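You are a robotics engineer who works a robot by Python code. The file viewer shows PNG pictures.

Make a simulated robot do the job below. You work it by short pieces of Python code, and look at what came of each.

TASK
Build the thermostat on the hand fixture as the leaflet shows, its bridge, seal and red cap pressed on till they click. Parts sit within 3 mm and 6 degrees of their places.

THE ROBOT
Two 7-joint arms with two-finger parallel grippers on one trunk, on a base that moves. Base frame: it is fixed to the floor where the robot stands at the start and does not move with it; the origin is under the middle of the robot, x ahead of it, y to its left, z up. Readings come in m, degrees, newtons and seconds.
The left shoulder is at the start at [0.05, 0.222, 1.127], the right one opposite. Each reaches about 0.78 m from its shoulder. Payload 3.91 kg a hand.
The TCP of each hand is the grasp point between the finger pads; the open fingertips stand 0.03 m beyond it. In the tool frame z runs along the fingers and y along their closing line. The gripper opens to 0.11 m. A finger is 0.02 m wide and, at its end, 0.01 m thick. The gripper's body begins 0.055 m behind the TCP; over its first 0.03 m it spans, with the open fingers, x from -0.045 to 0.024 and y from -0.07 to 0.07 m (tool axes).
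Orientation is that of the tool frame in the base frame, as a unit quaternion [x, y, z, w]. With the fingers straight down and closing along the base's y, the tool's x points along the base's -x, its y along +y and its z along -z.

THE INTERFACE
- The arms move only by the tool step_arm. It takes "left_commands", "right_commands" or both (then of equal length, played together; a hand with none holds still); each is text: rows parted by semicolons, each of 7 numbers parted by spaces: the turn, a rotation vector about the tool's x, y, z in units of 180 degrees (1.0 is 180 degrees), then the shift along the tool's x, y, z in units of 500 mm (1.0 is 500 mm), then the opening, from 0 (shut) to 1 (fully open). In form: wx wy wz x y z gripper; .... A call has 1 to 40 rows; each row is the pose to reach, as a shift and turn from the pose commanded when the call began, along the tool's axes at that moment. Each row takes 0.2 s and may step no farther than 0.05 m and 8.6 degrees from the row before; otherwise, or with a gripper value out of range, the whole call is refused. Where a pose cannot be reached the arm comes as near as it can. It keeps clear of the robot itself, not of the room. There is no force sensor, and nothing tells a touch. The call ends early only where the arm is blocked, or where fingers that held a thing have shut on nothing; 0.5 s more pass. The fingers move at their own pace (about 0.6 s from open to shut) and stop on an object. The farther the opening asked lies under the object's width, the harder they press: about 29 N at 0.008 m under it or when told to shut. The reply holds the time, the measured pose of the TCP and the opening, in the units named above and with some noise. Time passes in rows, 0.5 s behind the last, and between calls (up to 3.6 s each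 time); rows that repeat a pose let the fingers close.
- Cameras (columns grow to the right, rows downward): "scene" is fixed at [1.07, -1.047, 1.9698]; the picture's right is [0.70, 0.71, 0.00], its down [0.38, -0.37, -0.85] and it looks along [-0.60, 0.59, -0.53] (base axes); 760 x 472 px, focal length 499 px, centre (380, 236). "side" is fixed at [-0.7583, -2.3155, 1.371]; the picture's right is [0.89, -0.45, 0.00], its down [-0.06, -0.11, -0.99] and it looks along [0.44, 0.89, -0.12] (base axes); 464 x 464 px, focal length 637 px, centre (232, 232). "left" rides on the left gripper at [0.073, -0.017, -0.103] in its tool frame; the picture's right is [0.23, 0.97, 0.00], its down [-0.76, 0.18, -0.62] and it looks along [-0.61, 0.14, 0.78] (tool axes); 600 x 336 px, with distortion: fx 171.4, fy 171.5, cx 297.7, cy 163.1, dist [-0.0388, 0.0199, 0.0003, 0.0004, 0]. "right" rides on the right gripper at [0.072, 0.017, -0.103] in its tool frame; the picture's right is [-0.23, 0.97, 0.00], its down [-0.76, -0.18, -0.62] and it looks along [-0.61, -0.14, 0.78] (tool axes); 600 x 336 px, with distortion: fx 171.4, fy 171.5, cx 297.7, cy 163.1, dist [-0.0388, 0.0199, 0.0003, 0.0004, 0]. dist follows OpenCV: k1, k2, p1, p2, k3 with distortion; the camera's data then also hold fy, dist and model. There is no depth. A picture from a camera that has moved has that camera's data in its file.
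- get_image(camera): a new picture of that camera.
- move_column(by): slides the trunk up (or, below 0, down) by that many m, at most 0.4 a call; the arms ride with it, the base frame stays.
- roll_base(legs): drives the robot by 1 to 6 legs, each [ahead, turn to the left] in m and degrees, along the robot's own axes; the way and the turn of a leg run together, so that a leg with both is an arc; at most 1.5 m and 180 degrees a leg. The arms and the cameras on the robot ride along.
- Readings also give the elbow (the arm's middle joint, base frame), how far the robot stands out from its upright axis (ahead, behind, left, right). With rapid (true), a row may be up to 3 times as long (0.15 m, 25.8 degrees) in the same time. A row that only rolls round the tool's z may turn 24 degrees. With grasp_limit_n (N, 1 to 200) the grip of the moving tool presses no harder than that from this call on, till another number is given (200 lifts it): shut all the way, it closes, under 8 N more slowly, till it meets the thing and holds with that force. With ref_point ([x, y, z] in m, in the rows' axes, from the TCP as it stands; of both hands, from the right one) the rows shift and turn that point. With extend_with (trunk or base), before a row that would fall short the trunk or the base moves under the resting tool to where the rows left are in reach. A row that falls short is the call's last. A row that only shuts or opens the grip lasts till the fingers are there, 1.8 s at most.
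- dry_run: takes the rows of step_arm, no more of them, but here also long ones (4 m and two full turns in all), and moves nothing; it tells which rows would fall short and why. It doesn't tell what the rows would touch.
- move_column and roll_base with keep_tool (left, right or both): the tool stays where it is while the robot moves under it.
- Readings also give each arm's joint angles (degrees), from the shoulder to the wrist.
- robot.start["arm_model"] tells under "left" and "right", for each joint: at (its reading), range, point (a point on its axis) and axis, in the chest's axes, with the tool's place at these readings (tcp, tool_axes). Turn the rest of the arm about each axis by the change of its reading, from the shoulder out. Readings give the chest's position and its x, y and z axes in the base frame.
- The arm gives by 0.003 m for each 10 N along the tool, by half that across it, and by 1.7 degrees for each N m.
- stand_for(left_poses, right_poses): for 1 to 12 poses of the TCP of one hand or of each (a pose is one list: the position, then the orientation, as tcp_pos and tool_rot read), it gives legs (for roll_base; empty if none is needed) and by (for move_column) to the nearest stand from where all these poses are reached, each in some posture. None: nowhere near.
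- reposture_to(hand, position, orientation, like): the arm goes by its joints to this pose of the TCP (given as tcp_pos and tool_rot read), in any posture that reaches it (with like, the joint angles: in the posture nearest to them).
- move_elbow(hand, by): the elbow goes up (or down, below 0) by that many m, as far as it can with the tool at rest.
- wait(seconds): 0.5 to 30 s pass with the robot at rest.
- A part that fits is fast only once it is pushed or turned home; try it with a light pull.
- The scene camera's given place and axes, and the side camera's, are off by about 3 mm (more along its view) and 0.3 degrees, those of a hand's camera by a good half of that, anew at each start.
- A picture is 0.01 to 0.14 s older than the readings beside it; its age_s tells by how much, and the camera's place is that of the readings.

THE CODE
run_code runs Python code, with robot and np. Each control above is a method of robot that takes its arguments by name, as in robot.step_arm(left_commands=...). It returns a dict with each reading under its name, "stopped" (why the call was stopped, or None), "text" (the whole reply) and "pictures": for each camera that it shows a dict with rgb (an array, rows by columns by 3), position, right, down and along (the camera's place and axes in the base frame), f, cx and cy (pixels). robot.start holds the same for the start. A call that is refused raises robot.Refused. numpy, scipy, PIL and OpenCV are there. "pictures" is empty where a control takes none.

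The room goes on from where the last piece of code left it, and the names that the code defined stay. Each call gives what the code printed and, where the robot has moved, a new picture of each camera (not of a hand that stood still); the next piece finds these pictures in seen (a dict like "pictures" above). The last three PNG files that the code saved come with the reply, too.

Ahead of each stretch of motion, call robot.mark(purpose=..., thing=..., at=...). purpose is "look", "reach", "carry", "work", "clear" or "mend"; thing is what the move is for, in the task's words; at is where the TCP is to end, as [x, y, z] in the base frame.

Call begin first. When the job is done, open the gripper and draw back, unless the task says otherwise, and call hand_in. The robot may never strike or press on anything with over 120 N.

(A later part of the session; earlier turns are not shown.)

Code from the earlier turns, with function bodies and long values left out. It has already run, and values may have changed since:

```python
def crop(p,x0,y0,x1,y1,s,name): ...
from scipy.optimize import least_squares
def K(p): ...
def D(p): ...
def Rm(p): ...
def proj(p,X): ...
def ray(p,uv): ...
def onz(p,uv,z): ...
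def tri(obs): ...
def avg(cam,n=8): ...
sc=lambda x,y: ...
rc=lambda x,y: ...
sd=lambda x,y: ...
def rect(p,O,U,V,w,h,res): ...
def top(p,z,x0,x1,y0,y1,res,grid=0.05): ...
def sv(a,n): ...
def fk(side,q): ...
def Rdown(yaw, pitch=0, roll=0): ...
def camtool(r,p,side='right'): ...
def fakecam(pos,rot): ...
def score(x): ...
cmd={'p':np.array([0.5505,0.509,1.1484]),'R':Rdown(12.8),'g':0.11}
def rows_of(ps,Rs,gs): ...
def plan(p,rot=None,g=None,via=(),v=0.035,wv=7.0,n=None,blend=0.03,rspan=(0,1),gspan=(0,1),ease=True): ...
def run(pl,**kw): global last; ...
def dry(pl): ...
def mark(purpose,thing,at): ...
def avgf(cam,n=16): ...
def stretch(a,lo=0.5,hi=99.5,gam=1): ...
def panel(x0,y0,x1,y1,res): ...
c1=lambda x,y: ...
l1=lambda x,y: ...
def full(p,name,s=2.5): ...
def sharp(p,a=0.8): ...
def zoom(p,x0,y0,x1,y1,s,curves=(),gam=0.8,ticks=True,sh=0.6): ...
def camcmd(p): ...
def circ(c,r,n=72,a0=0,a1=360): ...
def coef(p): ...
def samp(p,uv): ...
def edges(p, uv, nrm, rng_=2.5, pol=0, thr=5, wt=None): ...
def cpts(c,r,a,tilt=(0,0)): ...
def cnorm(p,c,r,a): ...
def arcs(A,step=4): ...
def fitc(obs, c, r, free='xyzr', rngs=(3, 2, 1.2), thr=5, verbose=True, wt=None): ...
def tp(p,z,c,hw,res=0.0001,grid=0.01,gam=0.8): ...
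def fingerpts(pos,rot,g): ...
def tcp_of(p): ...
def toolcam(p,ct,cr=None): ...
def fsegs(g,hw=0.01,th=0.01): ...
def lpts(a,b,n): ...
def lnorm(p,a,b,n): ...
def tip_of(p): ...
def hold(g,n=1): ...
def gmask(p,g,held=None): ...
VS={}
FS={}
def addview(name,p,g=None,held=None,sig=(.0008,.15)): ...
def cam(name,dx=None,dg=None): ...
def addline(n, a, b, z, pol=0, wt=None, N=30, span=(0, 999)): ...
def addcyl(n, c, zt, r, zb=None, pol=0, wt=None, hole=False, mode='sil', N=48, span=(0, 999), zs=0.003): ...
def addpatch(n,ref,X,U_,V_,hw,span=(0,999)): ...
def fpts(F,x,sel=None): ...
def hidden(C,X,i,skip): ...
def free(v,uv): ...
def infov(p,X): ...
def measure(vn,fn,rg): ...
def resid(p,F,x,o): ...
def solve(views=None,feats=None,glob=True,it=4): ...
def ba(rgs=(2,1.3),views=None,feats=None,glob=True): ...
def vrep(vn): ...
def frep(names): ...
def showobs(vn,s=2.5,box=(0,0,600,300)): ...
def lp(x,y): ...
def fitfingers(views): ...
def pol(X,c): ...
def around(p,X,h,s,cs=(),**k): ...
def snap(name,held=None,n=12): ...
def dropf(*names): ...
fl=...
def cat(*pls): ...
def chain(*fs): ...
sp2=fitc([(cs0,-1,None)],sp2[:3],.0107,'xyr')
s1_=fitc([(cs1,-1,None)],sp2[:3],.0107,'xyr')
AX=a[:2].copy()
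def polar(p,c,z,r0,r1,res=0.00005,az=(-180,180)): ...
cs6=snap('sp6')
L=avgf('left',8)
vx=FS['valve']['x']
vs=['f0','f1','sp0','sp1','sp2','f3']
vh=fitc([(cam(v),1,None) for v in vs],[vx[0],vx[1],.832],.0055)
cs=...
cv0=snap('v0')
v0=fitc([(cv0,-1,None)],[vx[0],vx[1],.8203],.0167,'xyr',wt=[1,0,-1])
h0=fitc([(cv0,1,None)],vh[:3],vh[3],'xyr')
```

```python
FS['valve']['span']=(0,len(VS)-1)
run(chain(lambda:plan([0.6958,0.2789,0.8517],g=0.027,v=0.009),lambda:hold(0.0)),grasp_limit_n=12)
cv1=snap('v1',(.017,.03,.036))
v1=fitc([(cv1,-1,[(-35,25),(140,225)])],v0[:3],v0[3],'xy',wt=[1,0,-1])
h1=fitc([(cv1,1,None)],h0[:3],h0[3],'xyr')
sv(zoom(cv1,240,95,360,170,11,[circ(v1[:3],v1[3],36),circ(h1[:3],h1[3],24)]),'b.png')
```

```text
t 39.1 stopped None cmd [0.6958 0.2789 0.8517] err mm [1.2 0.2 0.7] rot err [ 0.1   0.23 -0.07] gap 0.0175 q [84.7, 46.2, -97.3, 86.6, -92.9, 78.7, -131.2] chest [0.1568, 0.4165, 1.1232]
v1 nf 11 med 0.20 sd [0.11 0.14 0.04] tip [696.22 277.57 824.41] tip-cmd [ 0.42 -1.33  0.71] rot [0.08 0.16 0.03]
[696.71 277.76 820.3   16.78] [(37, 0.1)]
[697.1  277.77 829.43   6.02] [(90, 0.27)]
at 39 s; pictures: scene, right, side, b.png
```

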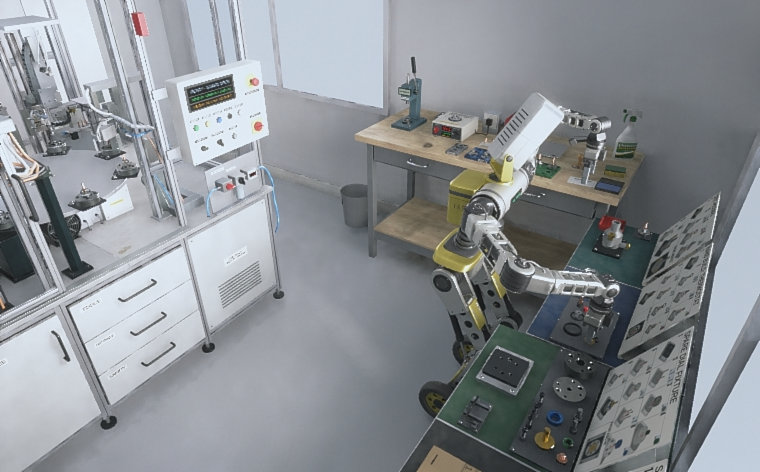

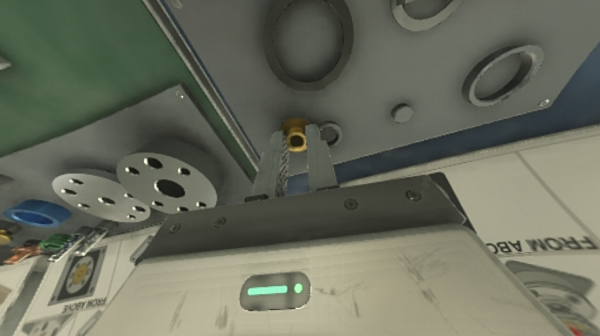

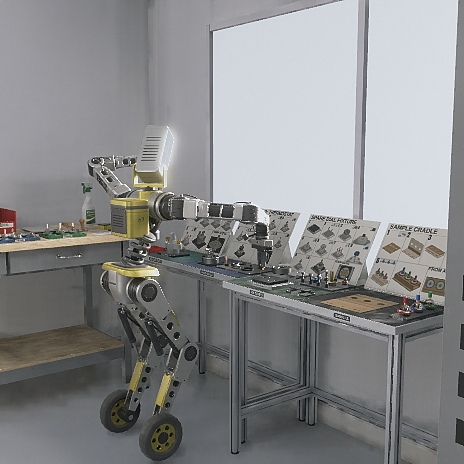

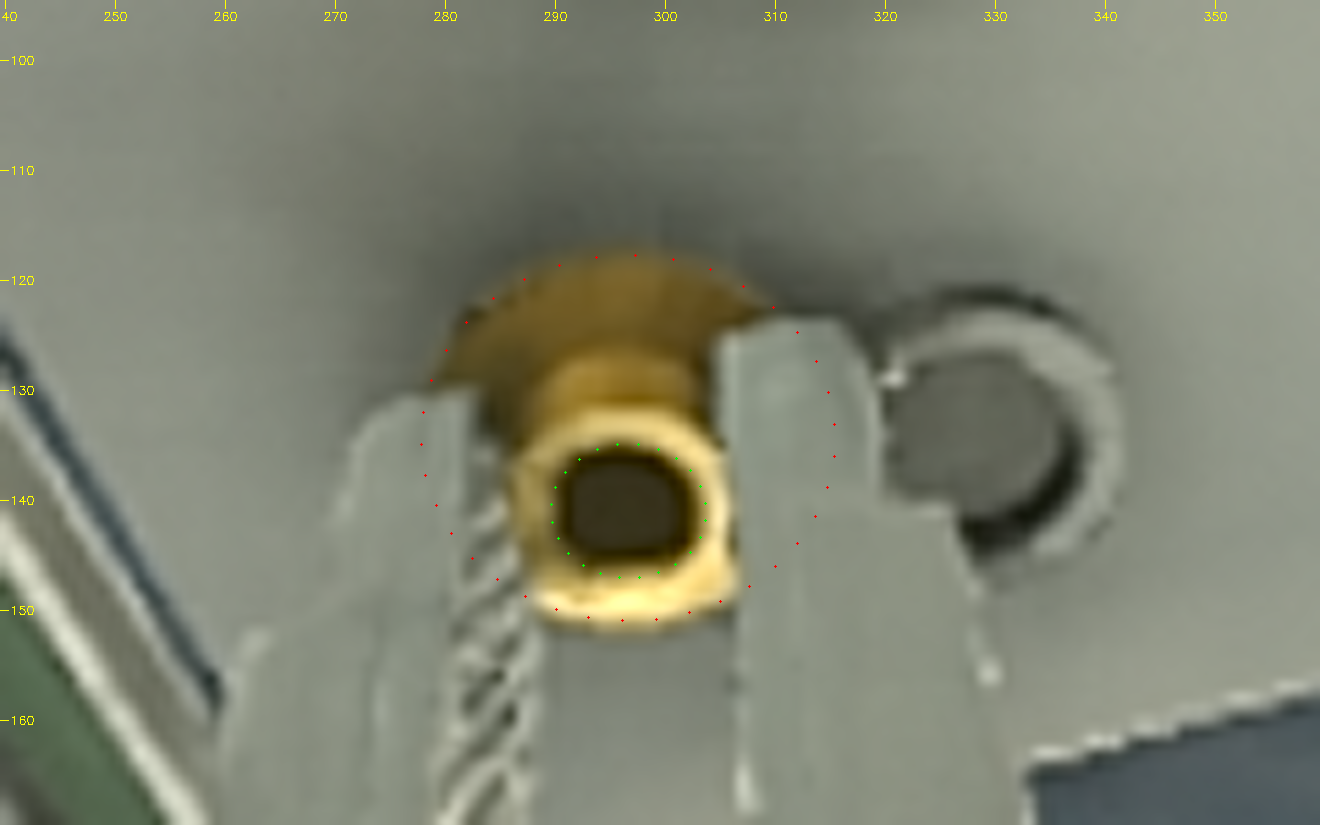

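```python
mark('carry','valve disc',[*AX,0.905])
run(plan([0.573,0.523,0.934],via=[[0.6958,0.2789,0.905],[0.60,0.47,0.936]],v=0.035,blend=0.035))
cv2=snap('v2',(.017,.03,.036)); t_,_=tip_of(cv2); dz=t_[2]-tip_of(cv1)[0][2]
v2=fitc([(cv2,-1,[(-35,25),(140,225)])],[t_[0]+.0005,t_[1],v0[2]+dz],v0[3],'xy',wt=[1,0,-1])
h2=fitc([(cv2,1,None)],[t_[0]+.0005,t_[1],h0[2]+dz],h0[3],'xyr')
cs=[circ([*AX,.8705],.0108,36),circ([*AX,.8779],fl[3])]
sv(np.hstack([around(cv2,[*AX,.87],36,12),around(cv2,[*AX,.87],36,12,cs)]),'b.png')
```

```text
t 41.9 stopped None cmd [0.573 0.523 0.934] err mm [-0.3  2.4  0.2] rot err [-0.01  0.23 -0.19] gap 0.0175 q [92.3, 11.7, -92.5, 88.9, -87.6, 88.0, -95.1] chest [0.1567, 0.4167, 1.1233]
v2 nf 27 med 0.20 sd [0.09 0.14 0.05] tip [572.34 523.41 906.25] tip-cmd [-0.66  0.41  0.25] rot [-0.1   0.08  0.09]
[572.94 523.2  902.13  16.78] [(37, 0.19)]
[573.42 523.05 911.26   6.54] [(72, 0.11)]
Traceback (most recent call last):
  File "code41", line 8, in <module>
    sv(np.hstack([around(cv2,[*AX,.87],36,12),around(cv2,[*AX,.87],36,12,cs)]),'b.png')
                  ~~~~~~^^^^^^^^^^^^^^^^^^^^^
  File "code23", line 9, in around
    u,v=proj(p,X).round().astype(int); H,W=p['rgb'].shape[:2]; u=int(np.clip(u,h,W-h)); v=int(np.clip(v,h,H-h)); return zoom(p,u-h,v-h,u+h,v+h,s,cs,**k)
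                                                                                                                        ~~~~^^^^^^^^^^^^^^^^^^^^^^^^^^^^
  File "code12", line 6, in zoom
    a=cv2.resize(np.ascontiguousarray(sharp(p,sh)[y0:y1,x0:x1]),None,fx=s,fy=s,interpolation=cv2.INTER_CUBIC)
      ^^^^^^^^^^
AttributeError: 'dict' object has no attribute 'resize'
at 42 s; pictures: scene, right, side
```

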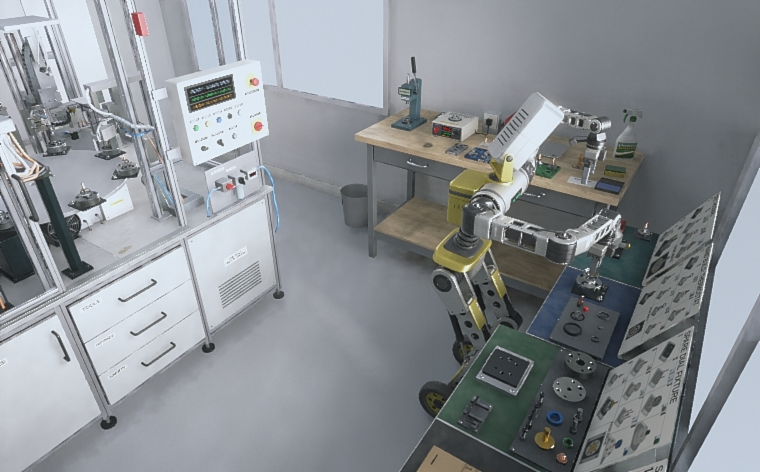

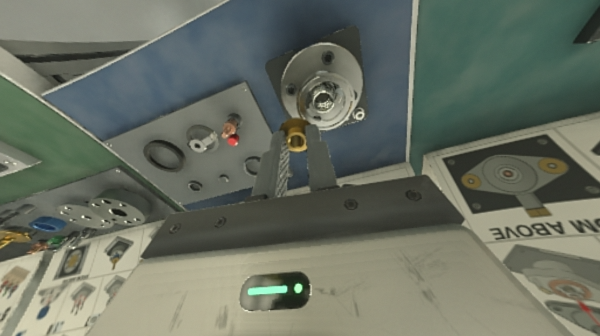

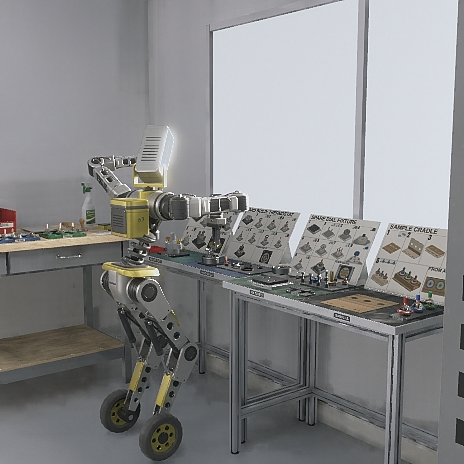

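```python
import cv2
cvb=cam('v2'); cs6=cam('sp6')
def ridge(obs,c,r,free='xyzr',rngs=(2,1.2,1.0)):
    x=np.r_[c,r].astype(float); idx=['xyzr'.index(k) for k in free]
    for rg in rngs:
        E=[]
        for p,pol_,A in obs:
            a=arcs(A or [(0,360)]); uv,n=cnorm(p,x[:3],x[3],a); s=np.arange(-rg,rg+1e-6,.1)
            f=lambda o:samp(p,uv[:,None]+(s[None,:,None]+o)*n[:,None]).mean(-1)
            g=pol_*(2*f(0)-f(1.2)-f(-1.2)); i=g.argmax(1); ok=(i>0)&(i<len(s)-1)&(g.max(1)>20)
            E.append((p,a[ok],(uv+s[i][:,None]*n)[ok],n[ok]))
        def res(y,split=False):
            z=x.copy(); z[idx]=y; o=[((proj(p,cpts(z[:3],z[3],a))-e)*n).sum(1) for p,a,e,n in E]
            return o if split else np.concatenate(o)
        s=least_squares(res,x[idx],loss='cauchy',f_scale=0.3,x_scale=1e-3); x[idx]=s.x
    print('ridge',(x*1000).round(2),[(len(o),round(float(np.median(np.abs(o))),2)) for o in res(s.x,True)]); return x
ridge([(cam('sp0'),1,None)],sp2[:3],.0098,'xyr');ridge([(cam('sp1'),1,None)],s1_[:3],.0098,'xyr')
ss=ridge([(cvb,1,None),(cs6,1,None)],[AX[0]+.0005,AX[1],.871],.0098)
for p in(cvb,cs6): ridge([(p,1,None)],[AX[0]+.0005,AX[1],.8705],.0098,'xyr')
for p in(cvb,cam('f7'),cam('f5')): ridge([(p,-1,[(-60,80)])],[*AX,.8766],.0245,'xy')
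cs=[circ(ss[:3],ss[3],36),circ([*AX,.8779],fl[3])]
L=avgf('left',8)
sv(np.hstack([around(cvb,[*AX,.87],36,12,cs),around(L,[*AX,.87],27,16,cs)]),'b.png')
sv(np.hstack([zoom(cam(v),265,105,330,160,12) for v in('v1','v2')]),'a.png')
```

```text
ridge [664.48 352.81 837.5   10.  ] [(90, 0.2)]
ridge [661.96 354.66 837.5   10.12] [(80, 0.15)]
ridge [557.88 551.71 869.56  10.08] [(84, 0.17), (66, 0.31)]
ridge [557.51 551.46 870.5    9.88] [(85, 0.19)]
ridge [557.57 552.49 870.5   10.19] [(77, 0.22)]
ridge [556.74 552.22 876.6   24.5 ] [(32, 0.09)]
ridge [556.75 552.62 876.6   24.5 ] [(35, 0.09)]
ridge [556.76 552.76 876.6   24.5 ] [(35, 0.18)]
at 42 s; pictures: b.png, a.png
```

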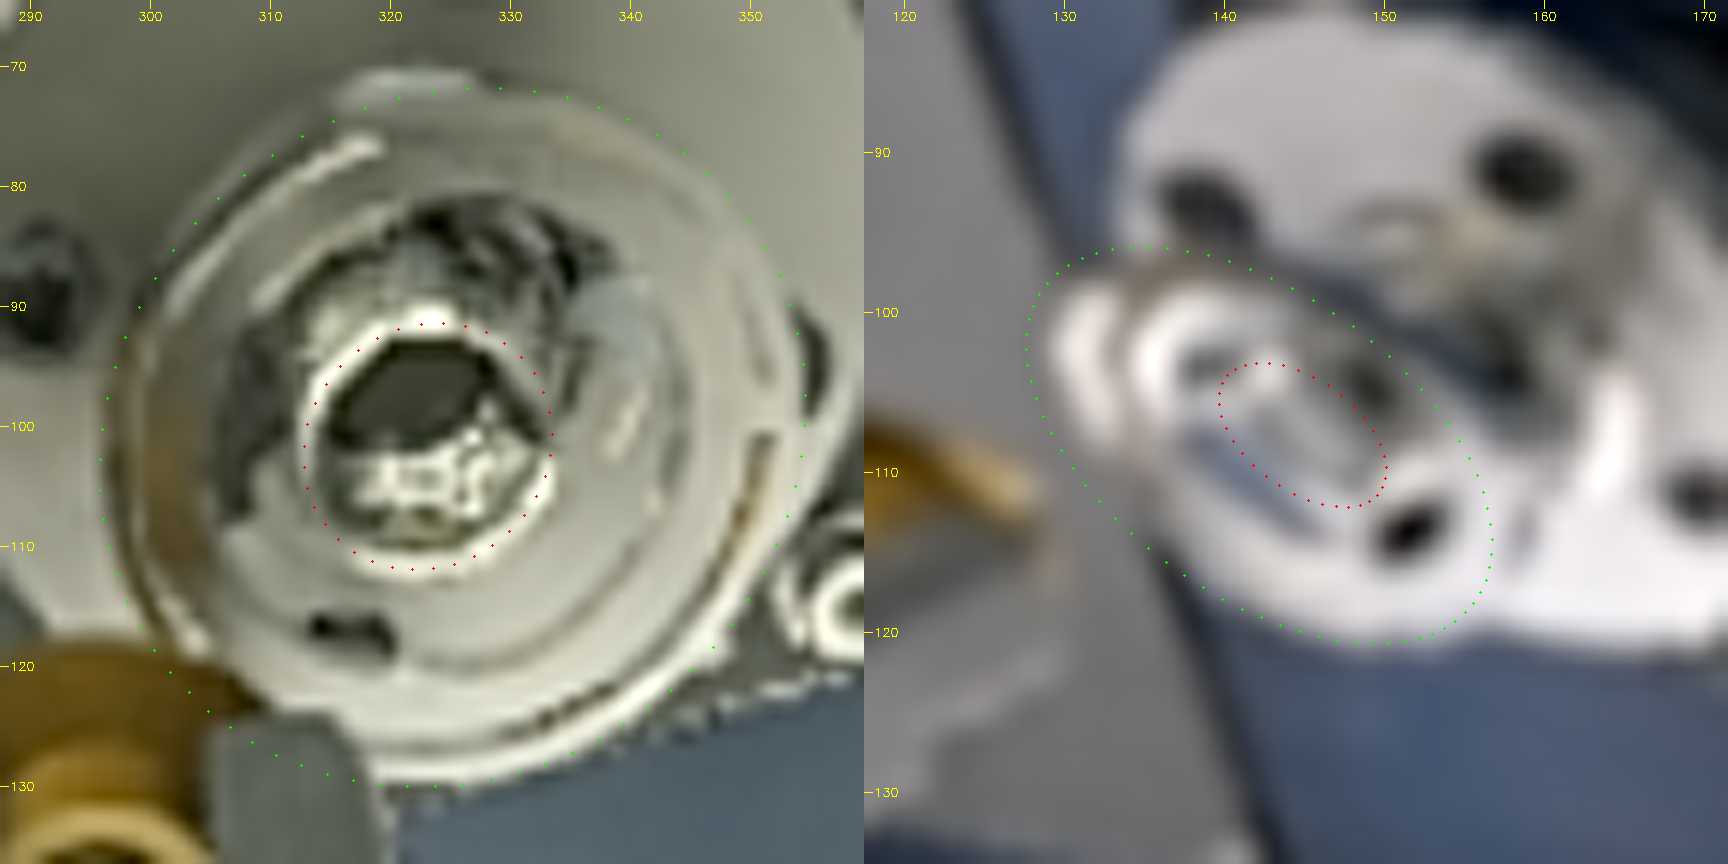

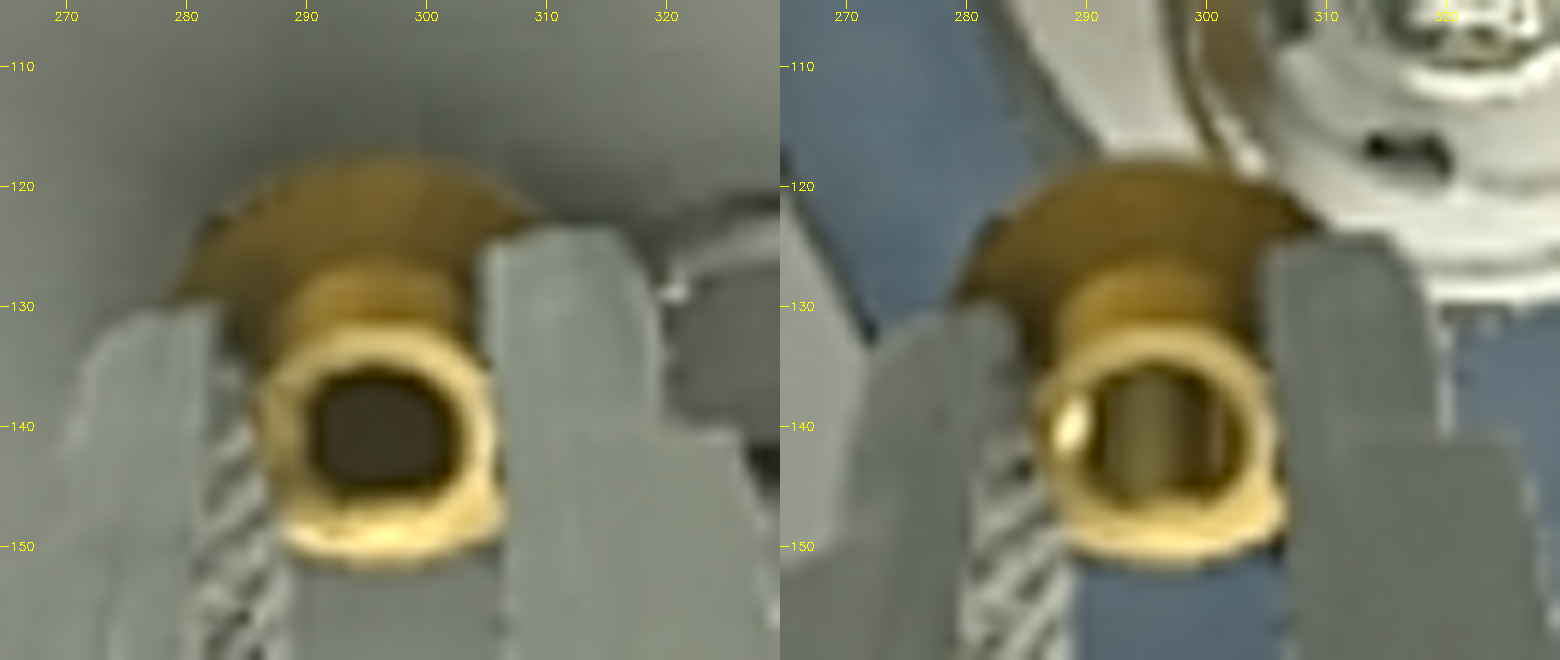

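```python
run(plan([0.5574,0.5522,0.918],via=[[0.5574,0.5522,0.932]],v=0.014,blend=0.012))
cvc=snap('v3',(.017,.03,.036)); t_,_=tip_of(cvc); dz=t_[2]-tip_of(cv1)[0][2]
v3=fitc([(cvc,-1,[(-35,25),(140,225)])],[t_[0]+.0005,t_[1],v0[2]+dz],v0[3],'xy',wt=[1,0,-1])
sv(zoom(cvc,245,85,355,175,10,[circ(v3[:3],v3[3],36),circ([*AX,.8779],fl[3])]),'b.png')
```

```text
t 43.3 stopped None cmd [0.5574 0.5522 0.918 ] err mm [-0.7  1.4  1.8] rot err [ 0.1   0.23 -0.07] gap 0.0175 q [90.6, 6.3, -93.4, 85.7, -88.9, 86.6, -92.8] chest [0.1568, 0.4165, 1.1233]
v3 nf 28 med 0.20 sd [0.09 0.14 0.06] tip [556.9  551.74 890.42] tip-cmd [-0.5  -0.46  0.42] rot [0.02 0.11 0.17]
[556.79 551.61 886.31  16.78] [(35, 0.12)]
at 43 s; pictures: scene, right, side, b.png
```

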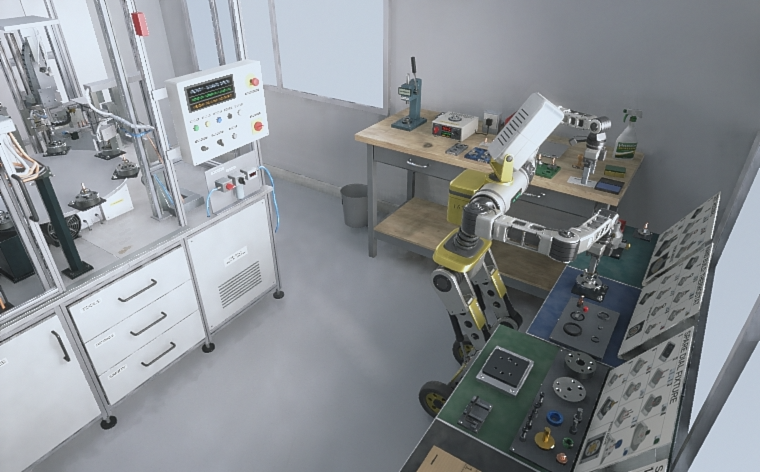

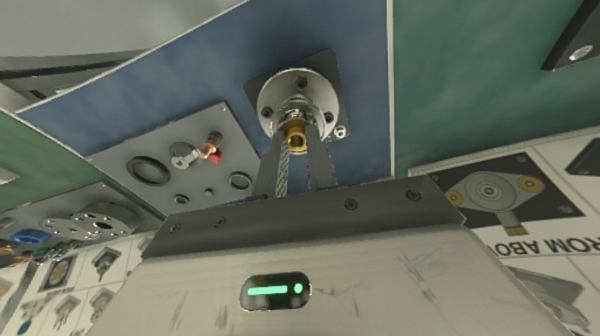

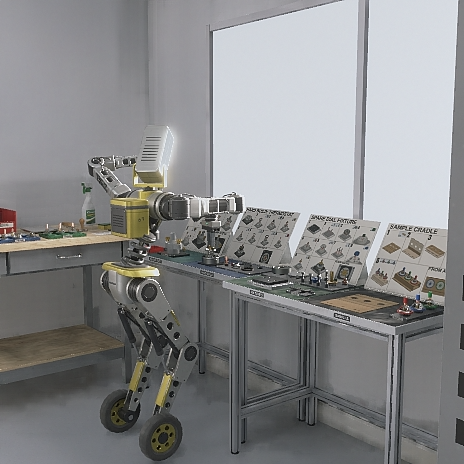

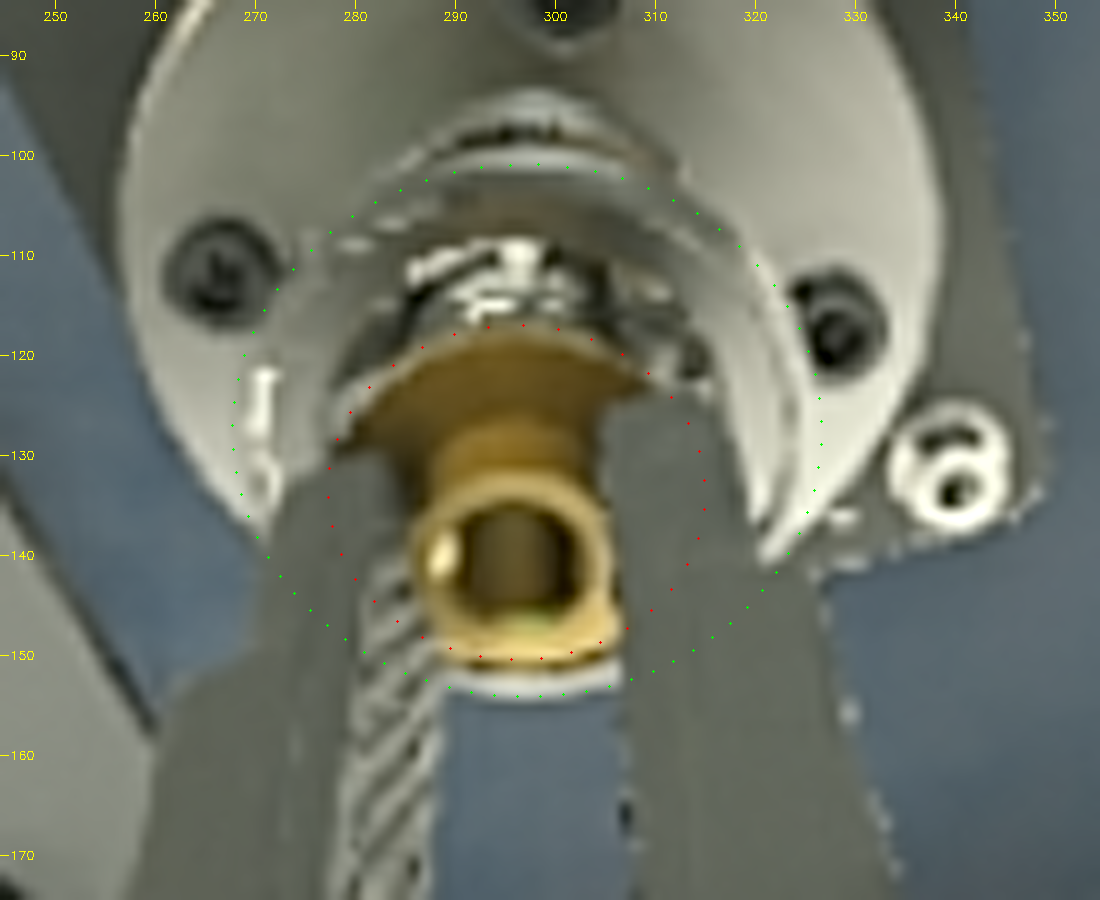

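```python
run(plan([0.5570,0.5529,0.9045],via=[[0.5574,0.5525,0.912]],v=0.004,blend=0.002))
cvd=snap('v4',(.017,.03,.036)); t_,_=tip_of(cvd); dz=t_[2]-tip_of(cv1)[0][2]
sv(np.hstack([zoom(cam(v),260,100,335,170,11) for v in('v3','v4')]),'a.png')
```

```text
t 44.4 stopped None cmd [0.557  0.5529 0.9045] err mm [ 0.2 -0.7  0.1] rot err [ 0.1   0.23 -0.07] gap 0.0175 q [89.4, 6.2, -94.4, 85.5, -90.1, 85.4, -92.8] chest [0.1567, 0.4165, 1.1234]
v4 nf 27 med 0.20 sd [0.08 0.13 0.05] tip [557.06 551.59 877.26] tip-cmd [ 0.06 -1.31  0.76] rot [-0.01  0.1   0.14]
at 44 s; pictures: scene, right, side, a.png
```

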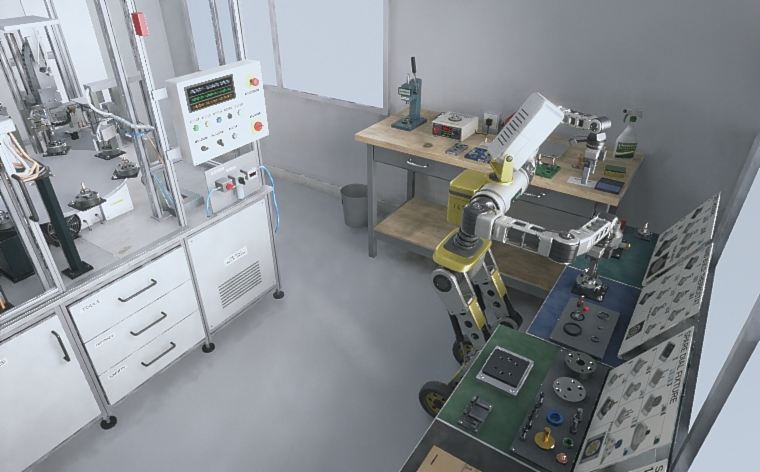

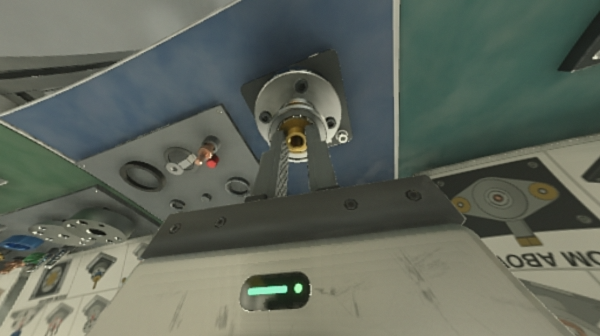

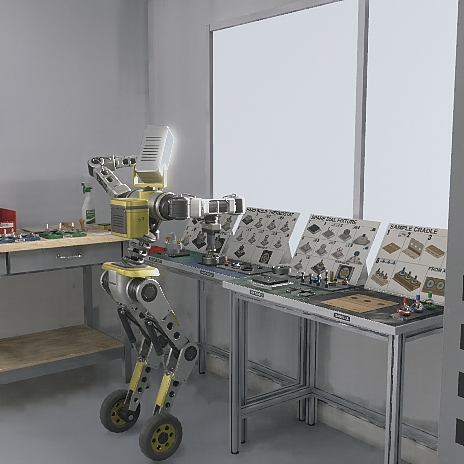

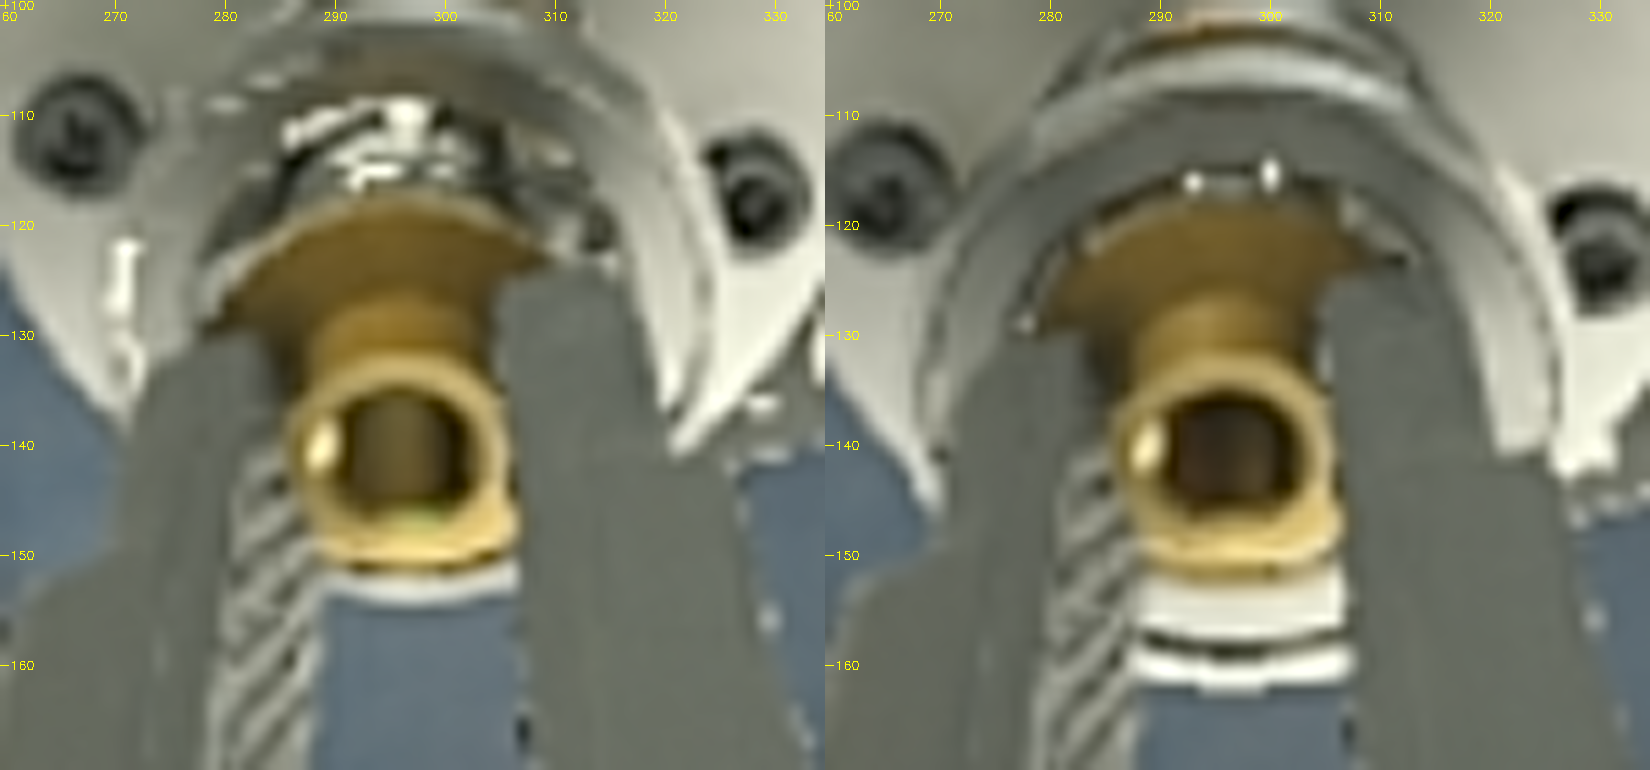

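```python
run(plan([0.5563,0.5533,0.9050],n=2))
cve=snap('v5',(.017,.03,.036))
sv(np.hstack([zoom(cam(v),260,100,335,170,11,[circ([*AX,.8779],fl[3])]) for v in('v4','v5')]),'a.png')
```

```text
t 44.9 stopped None cmd [0.5563 0.5533 0.905 ] err mm [ 0.4 -0.6 -0.4] rot err [-0.01  0.23 -0.07] gap 0.0175 q [89.4, 6.1, -94.4, 85.5, -90.1, 85.5, -92.7] chest [0.1568, 0.4165, 1.1233]
v5 nf 27 med 0.20 sd [0.08 0.13 0.05] tip [556.51 552.2  877.36] tip-cmd [ 0.21 -1.1   0.36] rot [-0.02  0.1   0.13]
at 45 s; pictures: scene, side, a.png
```

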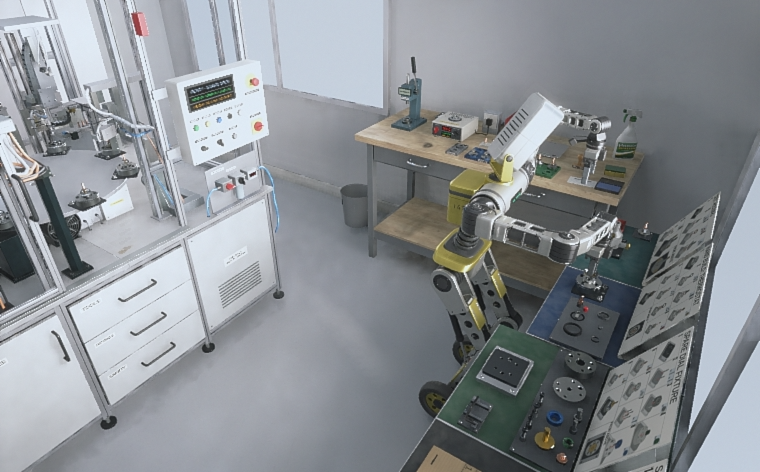

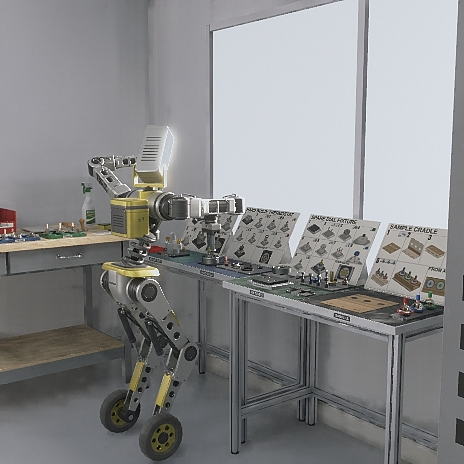

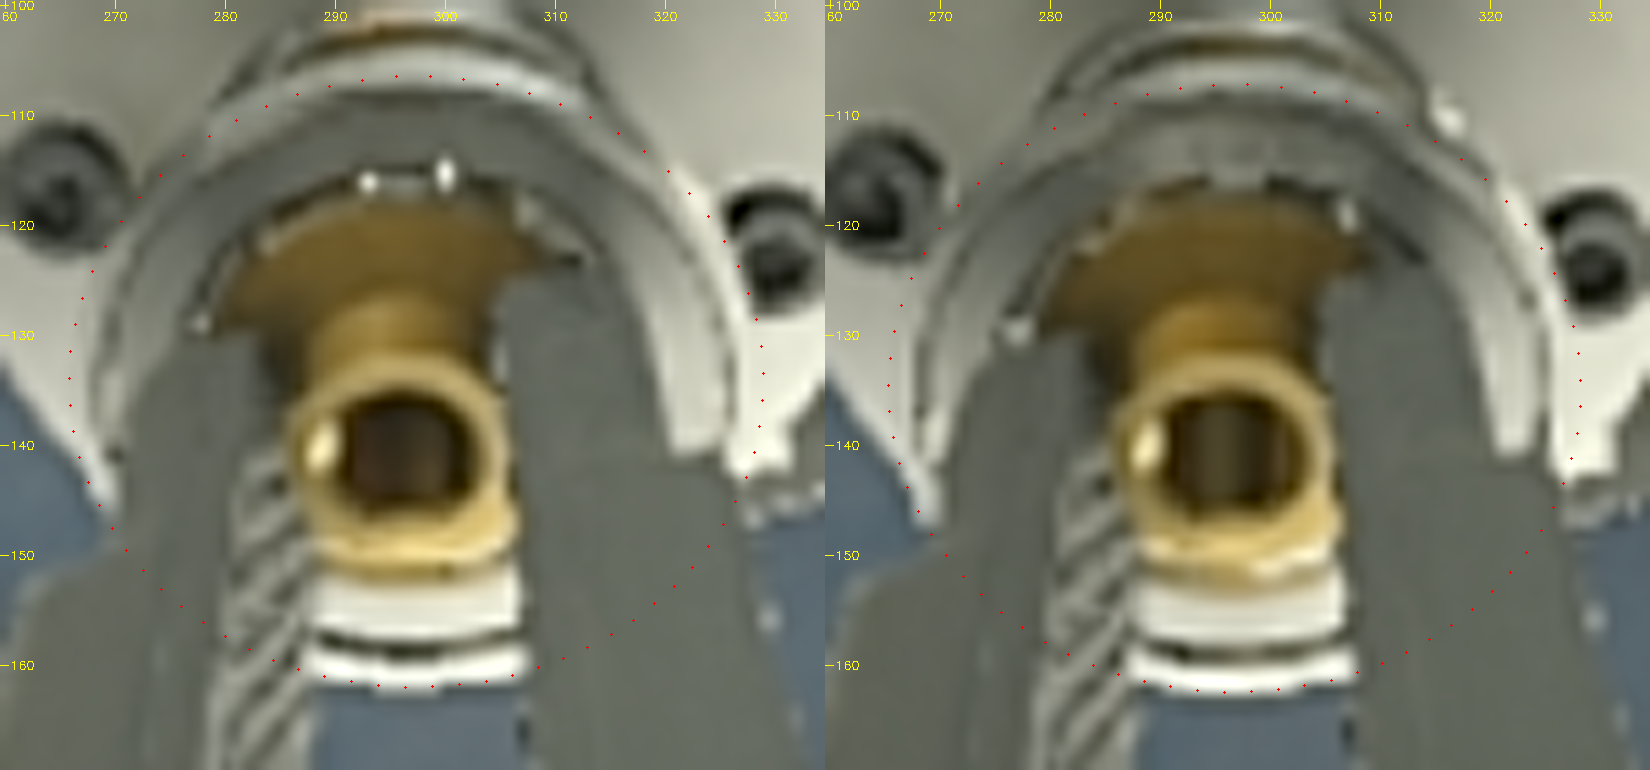

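```python
mark('clear','valve disc',[*AX,0.925])
run(chain(lambda:hold(0.0222),lambda:plan([0.5563,0.5528,0.925],g=0.034,v=0.01,gspan=(.3,1))))
cvf=snap('v6'); dz=tip_of(cve)[0][2]-tip_of(cv1)[0][2]
v6=fitc([(cvf,-1,None)],[*AX,v0[2]+dz],v0[3],'xyr',wt=[1,0,-1])
h6=fitc([(cvf,1,None)],[*AX,h0[2]+dz],h0[3],'xyr')
sv(zoom(cvf,245,85,355,175,10,[circ(v6[:3],v6[3],36),circ([*AX,.8779],fl[3]),circ(h6[:3],h6[3],24)]),'b.png')
X=onz(cam('f0'),(289,20.5),.84); print(X)
cs=[circ([X[0],X[1],z],r,24) for z,r in[(.857,.004),(.842,.008),(.826,.008),(.808,.01)]]
sv(np.vstack([np.hstack([around(cam(v),[X[0],X[1],.835],28,10,cs,gam=.7) for v in vv]) for vv in(['f0','f3','f5'],['v2','v6','s0'])]),'a.png')
sv(np.hstack([zoom(cam('sp2'),365,0,455,45,11,cs,gam=.7),zoom(cam('f2'),255,0,305,45,11,cs,gam=.7)]),'c.png')
```

```text
t 46.5 stopped None cmd [0.5563 0.5528 0.925 ] err mm [-0.6  1.3  0. ] rot err [ 0.11  0.12 -0.07] gap 0.0335 q [91.2, 6.3, -92.9, 85.8, -88.5, 87.2, -92.7] chest [0.1568, 0.4165, 1.1233]
v6 nf 24 med 0.19 sd [0.1  0.16 0.06] tip [556.24 552.26 896.77] tip-cmd [-0.06 -0.54 -0.23] rot [0.02 0.1  0.16]
[556.12 552.55 873.25  16.53] [(90, 0.1)]
[556.36 552.96 882.38   5.57] [(87, 0.18)]
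[0.5869 0.4314 0.84  ]
at 47 s; pictures: scene, right, side, b.png, a.png, c.png
```

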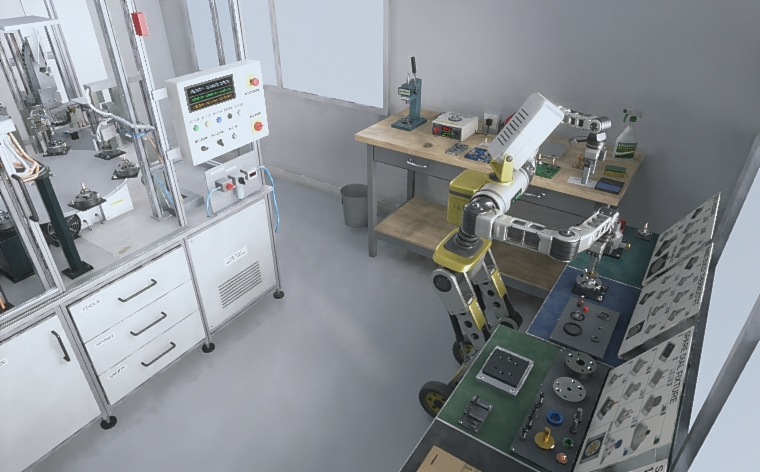

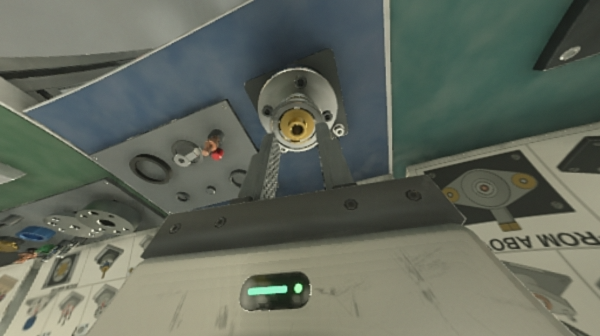

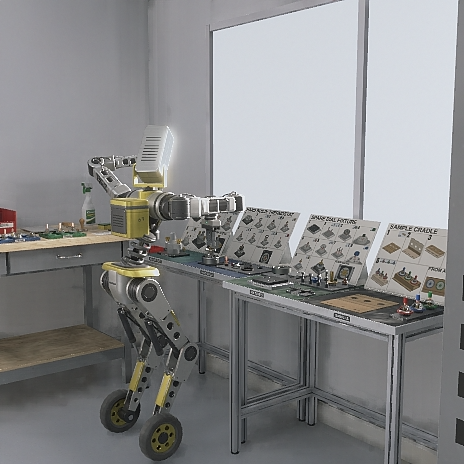

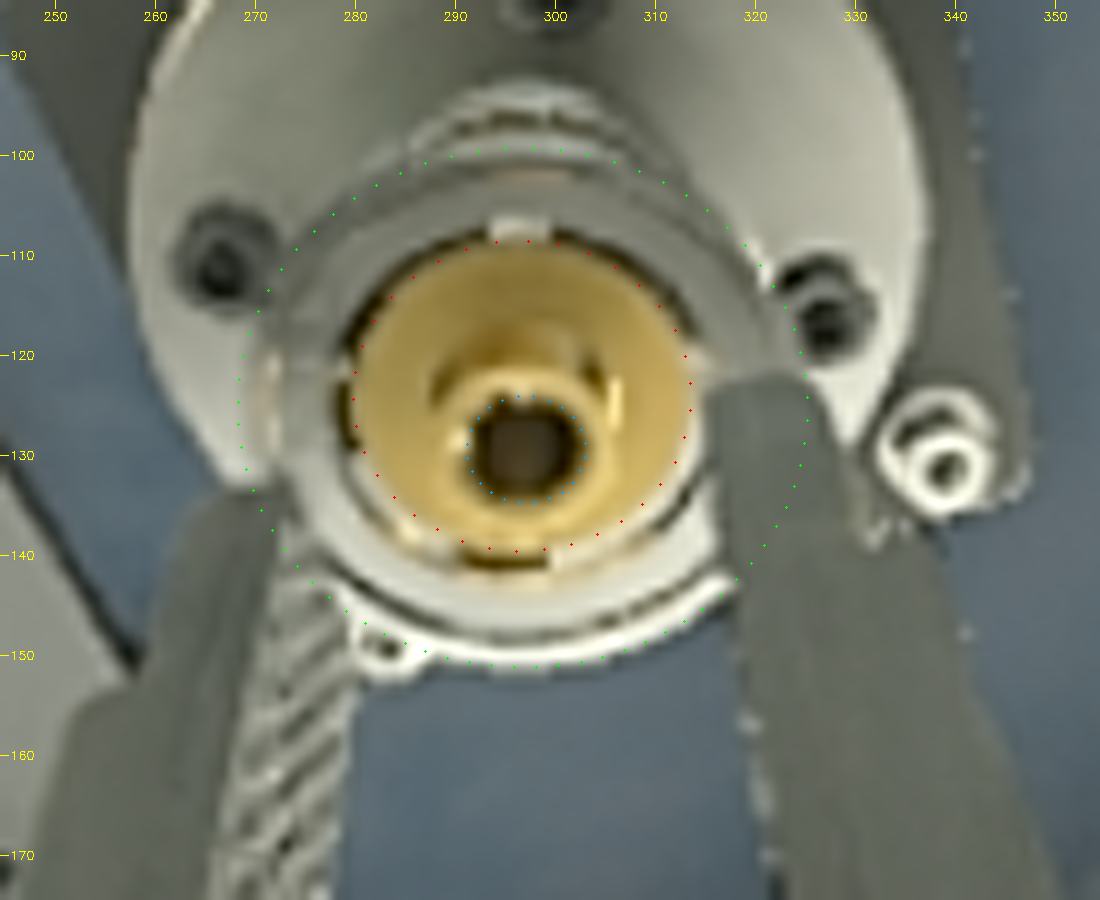

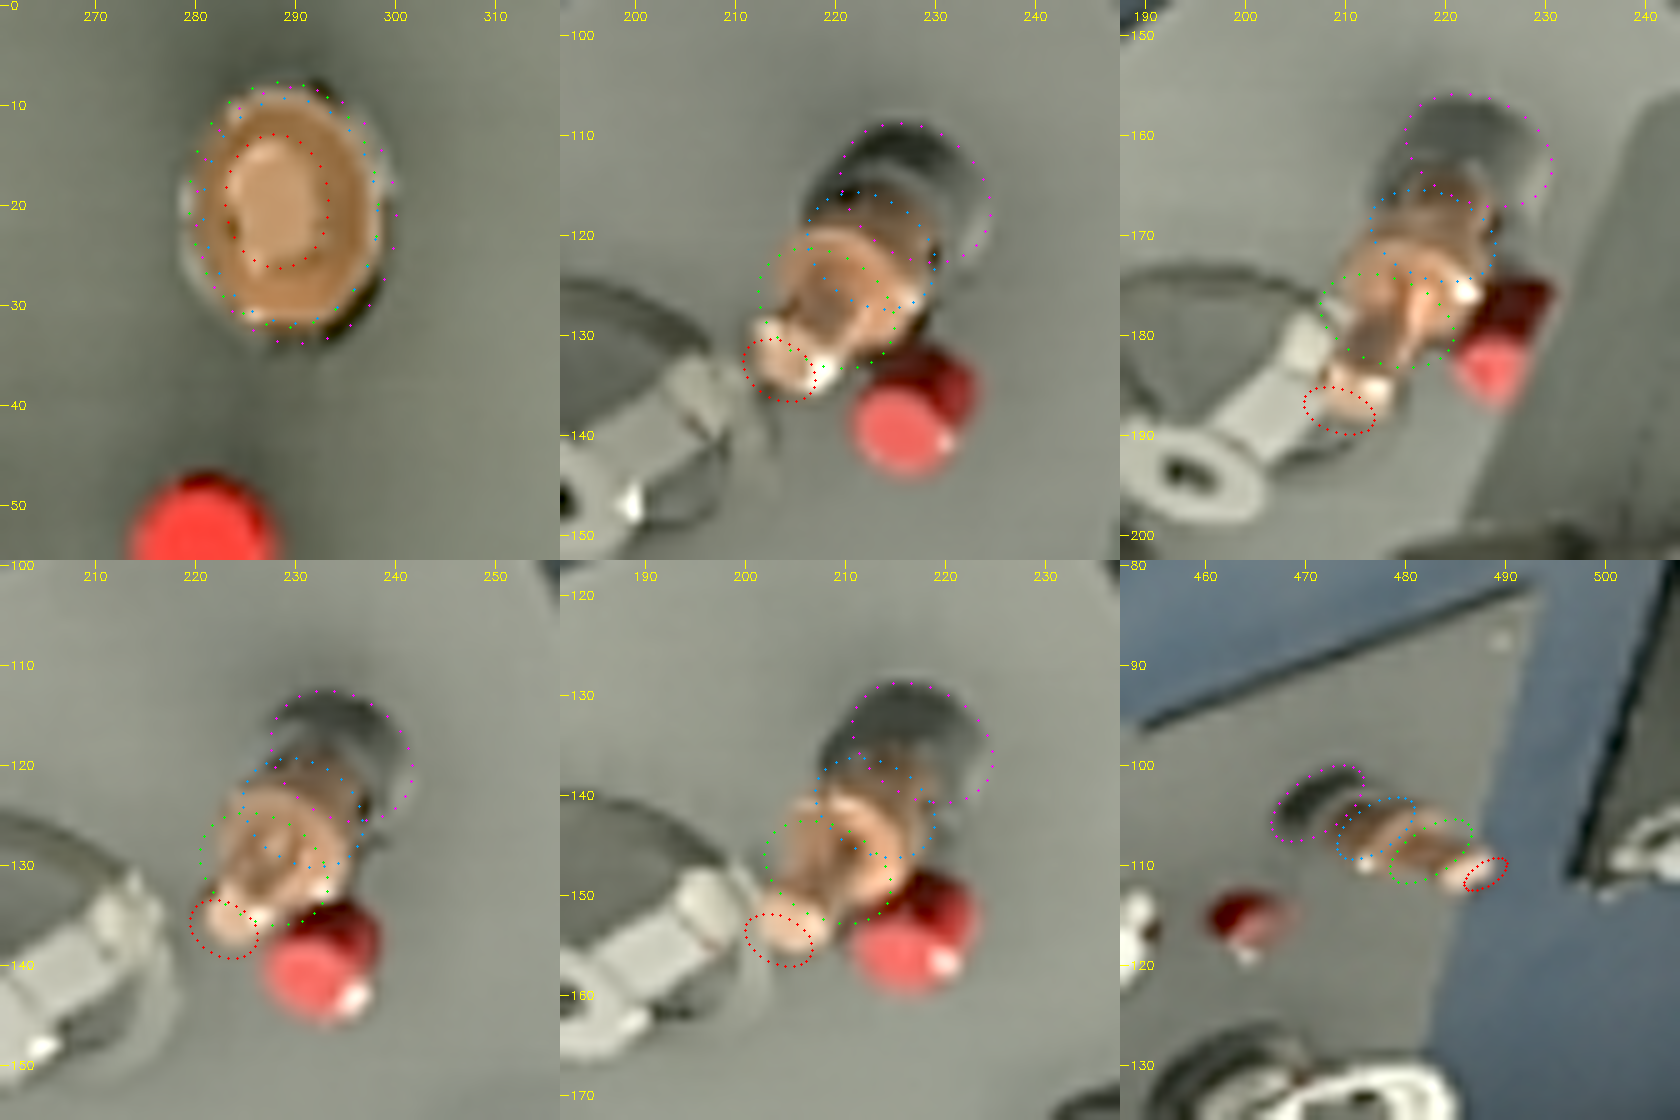

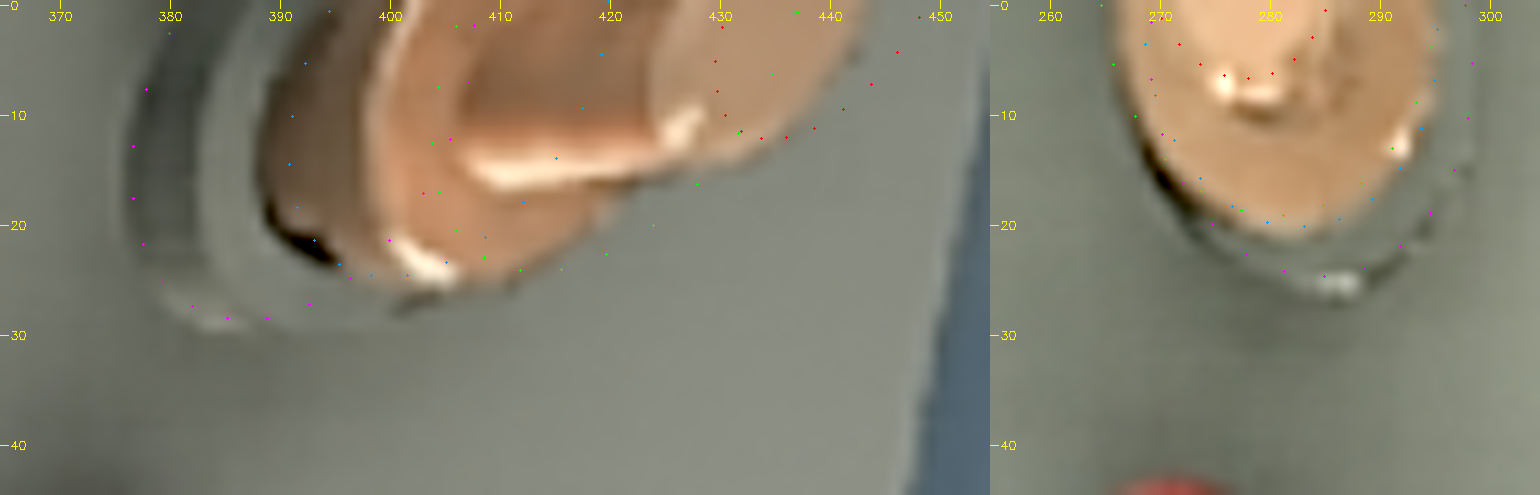

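```python
vs=['f0','f3','v2','v6','sp2','f2']
X,e=tri([(cam('f0'),(288,19.8)),(cam('f3'),(215.5,132.4)),(cam('v2'),(223.7,135.4)),(cam('v6'),(204.5,153)),(cam('f5'),(210.7,186.2))]); print(X,e)
et=X
mark('reach','wax element',[et[0],et[1],0.856])
run(plan([et[0],et[1]+.001,0.895],Rdown(5),0.034,via=[[0.565,0.50,0.928],[et[0],et[1]+.001,0.915]],v=0.03,blend=0.02))
ce0=snap('e0')
cs=[circ([et[0],et[1],z],r,24) for z,r in[(et[2],.004),(.837,.008),(.822,.008),(.808,.01)]]
sv(np.hstack([zoom(ce0,265,90,330,160,13),zoom(ce0,265,90,330,160,13,cs)]),'a.png')
sv(zoom(ce0,150,90,290,190,10),'b.png')
```

```text
[0.5869 0.4314 0.8541] [ 0.2666  0.2199 -0.117   0.0046 -0.0173 -0.1028 -0.1223  0.2309 -0.2901 -0.3641]
t 48.5 stopped None cmd [0.5869 0.4324 0.895 ] err mm [-0.7343 -0.6563  0.6   ] rot err [ 0.1   0.23 -0.07] gap 0.0335 q [89.5, 28.8, -96.4, 101.8, -91.6, 83.6, -99.1] chest [0.1567, 0.4165, 1.1235]
e0 nf 20 med 0.20 sd [0.09 0.11 0.04] tip [586.69 430.86 867.95] tip-cmd [-0.24 -1.5   0.95] rot [0.06 0.01 0.08]
at 48 s; pictures: scene, right, side, a.png, b.png
```

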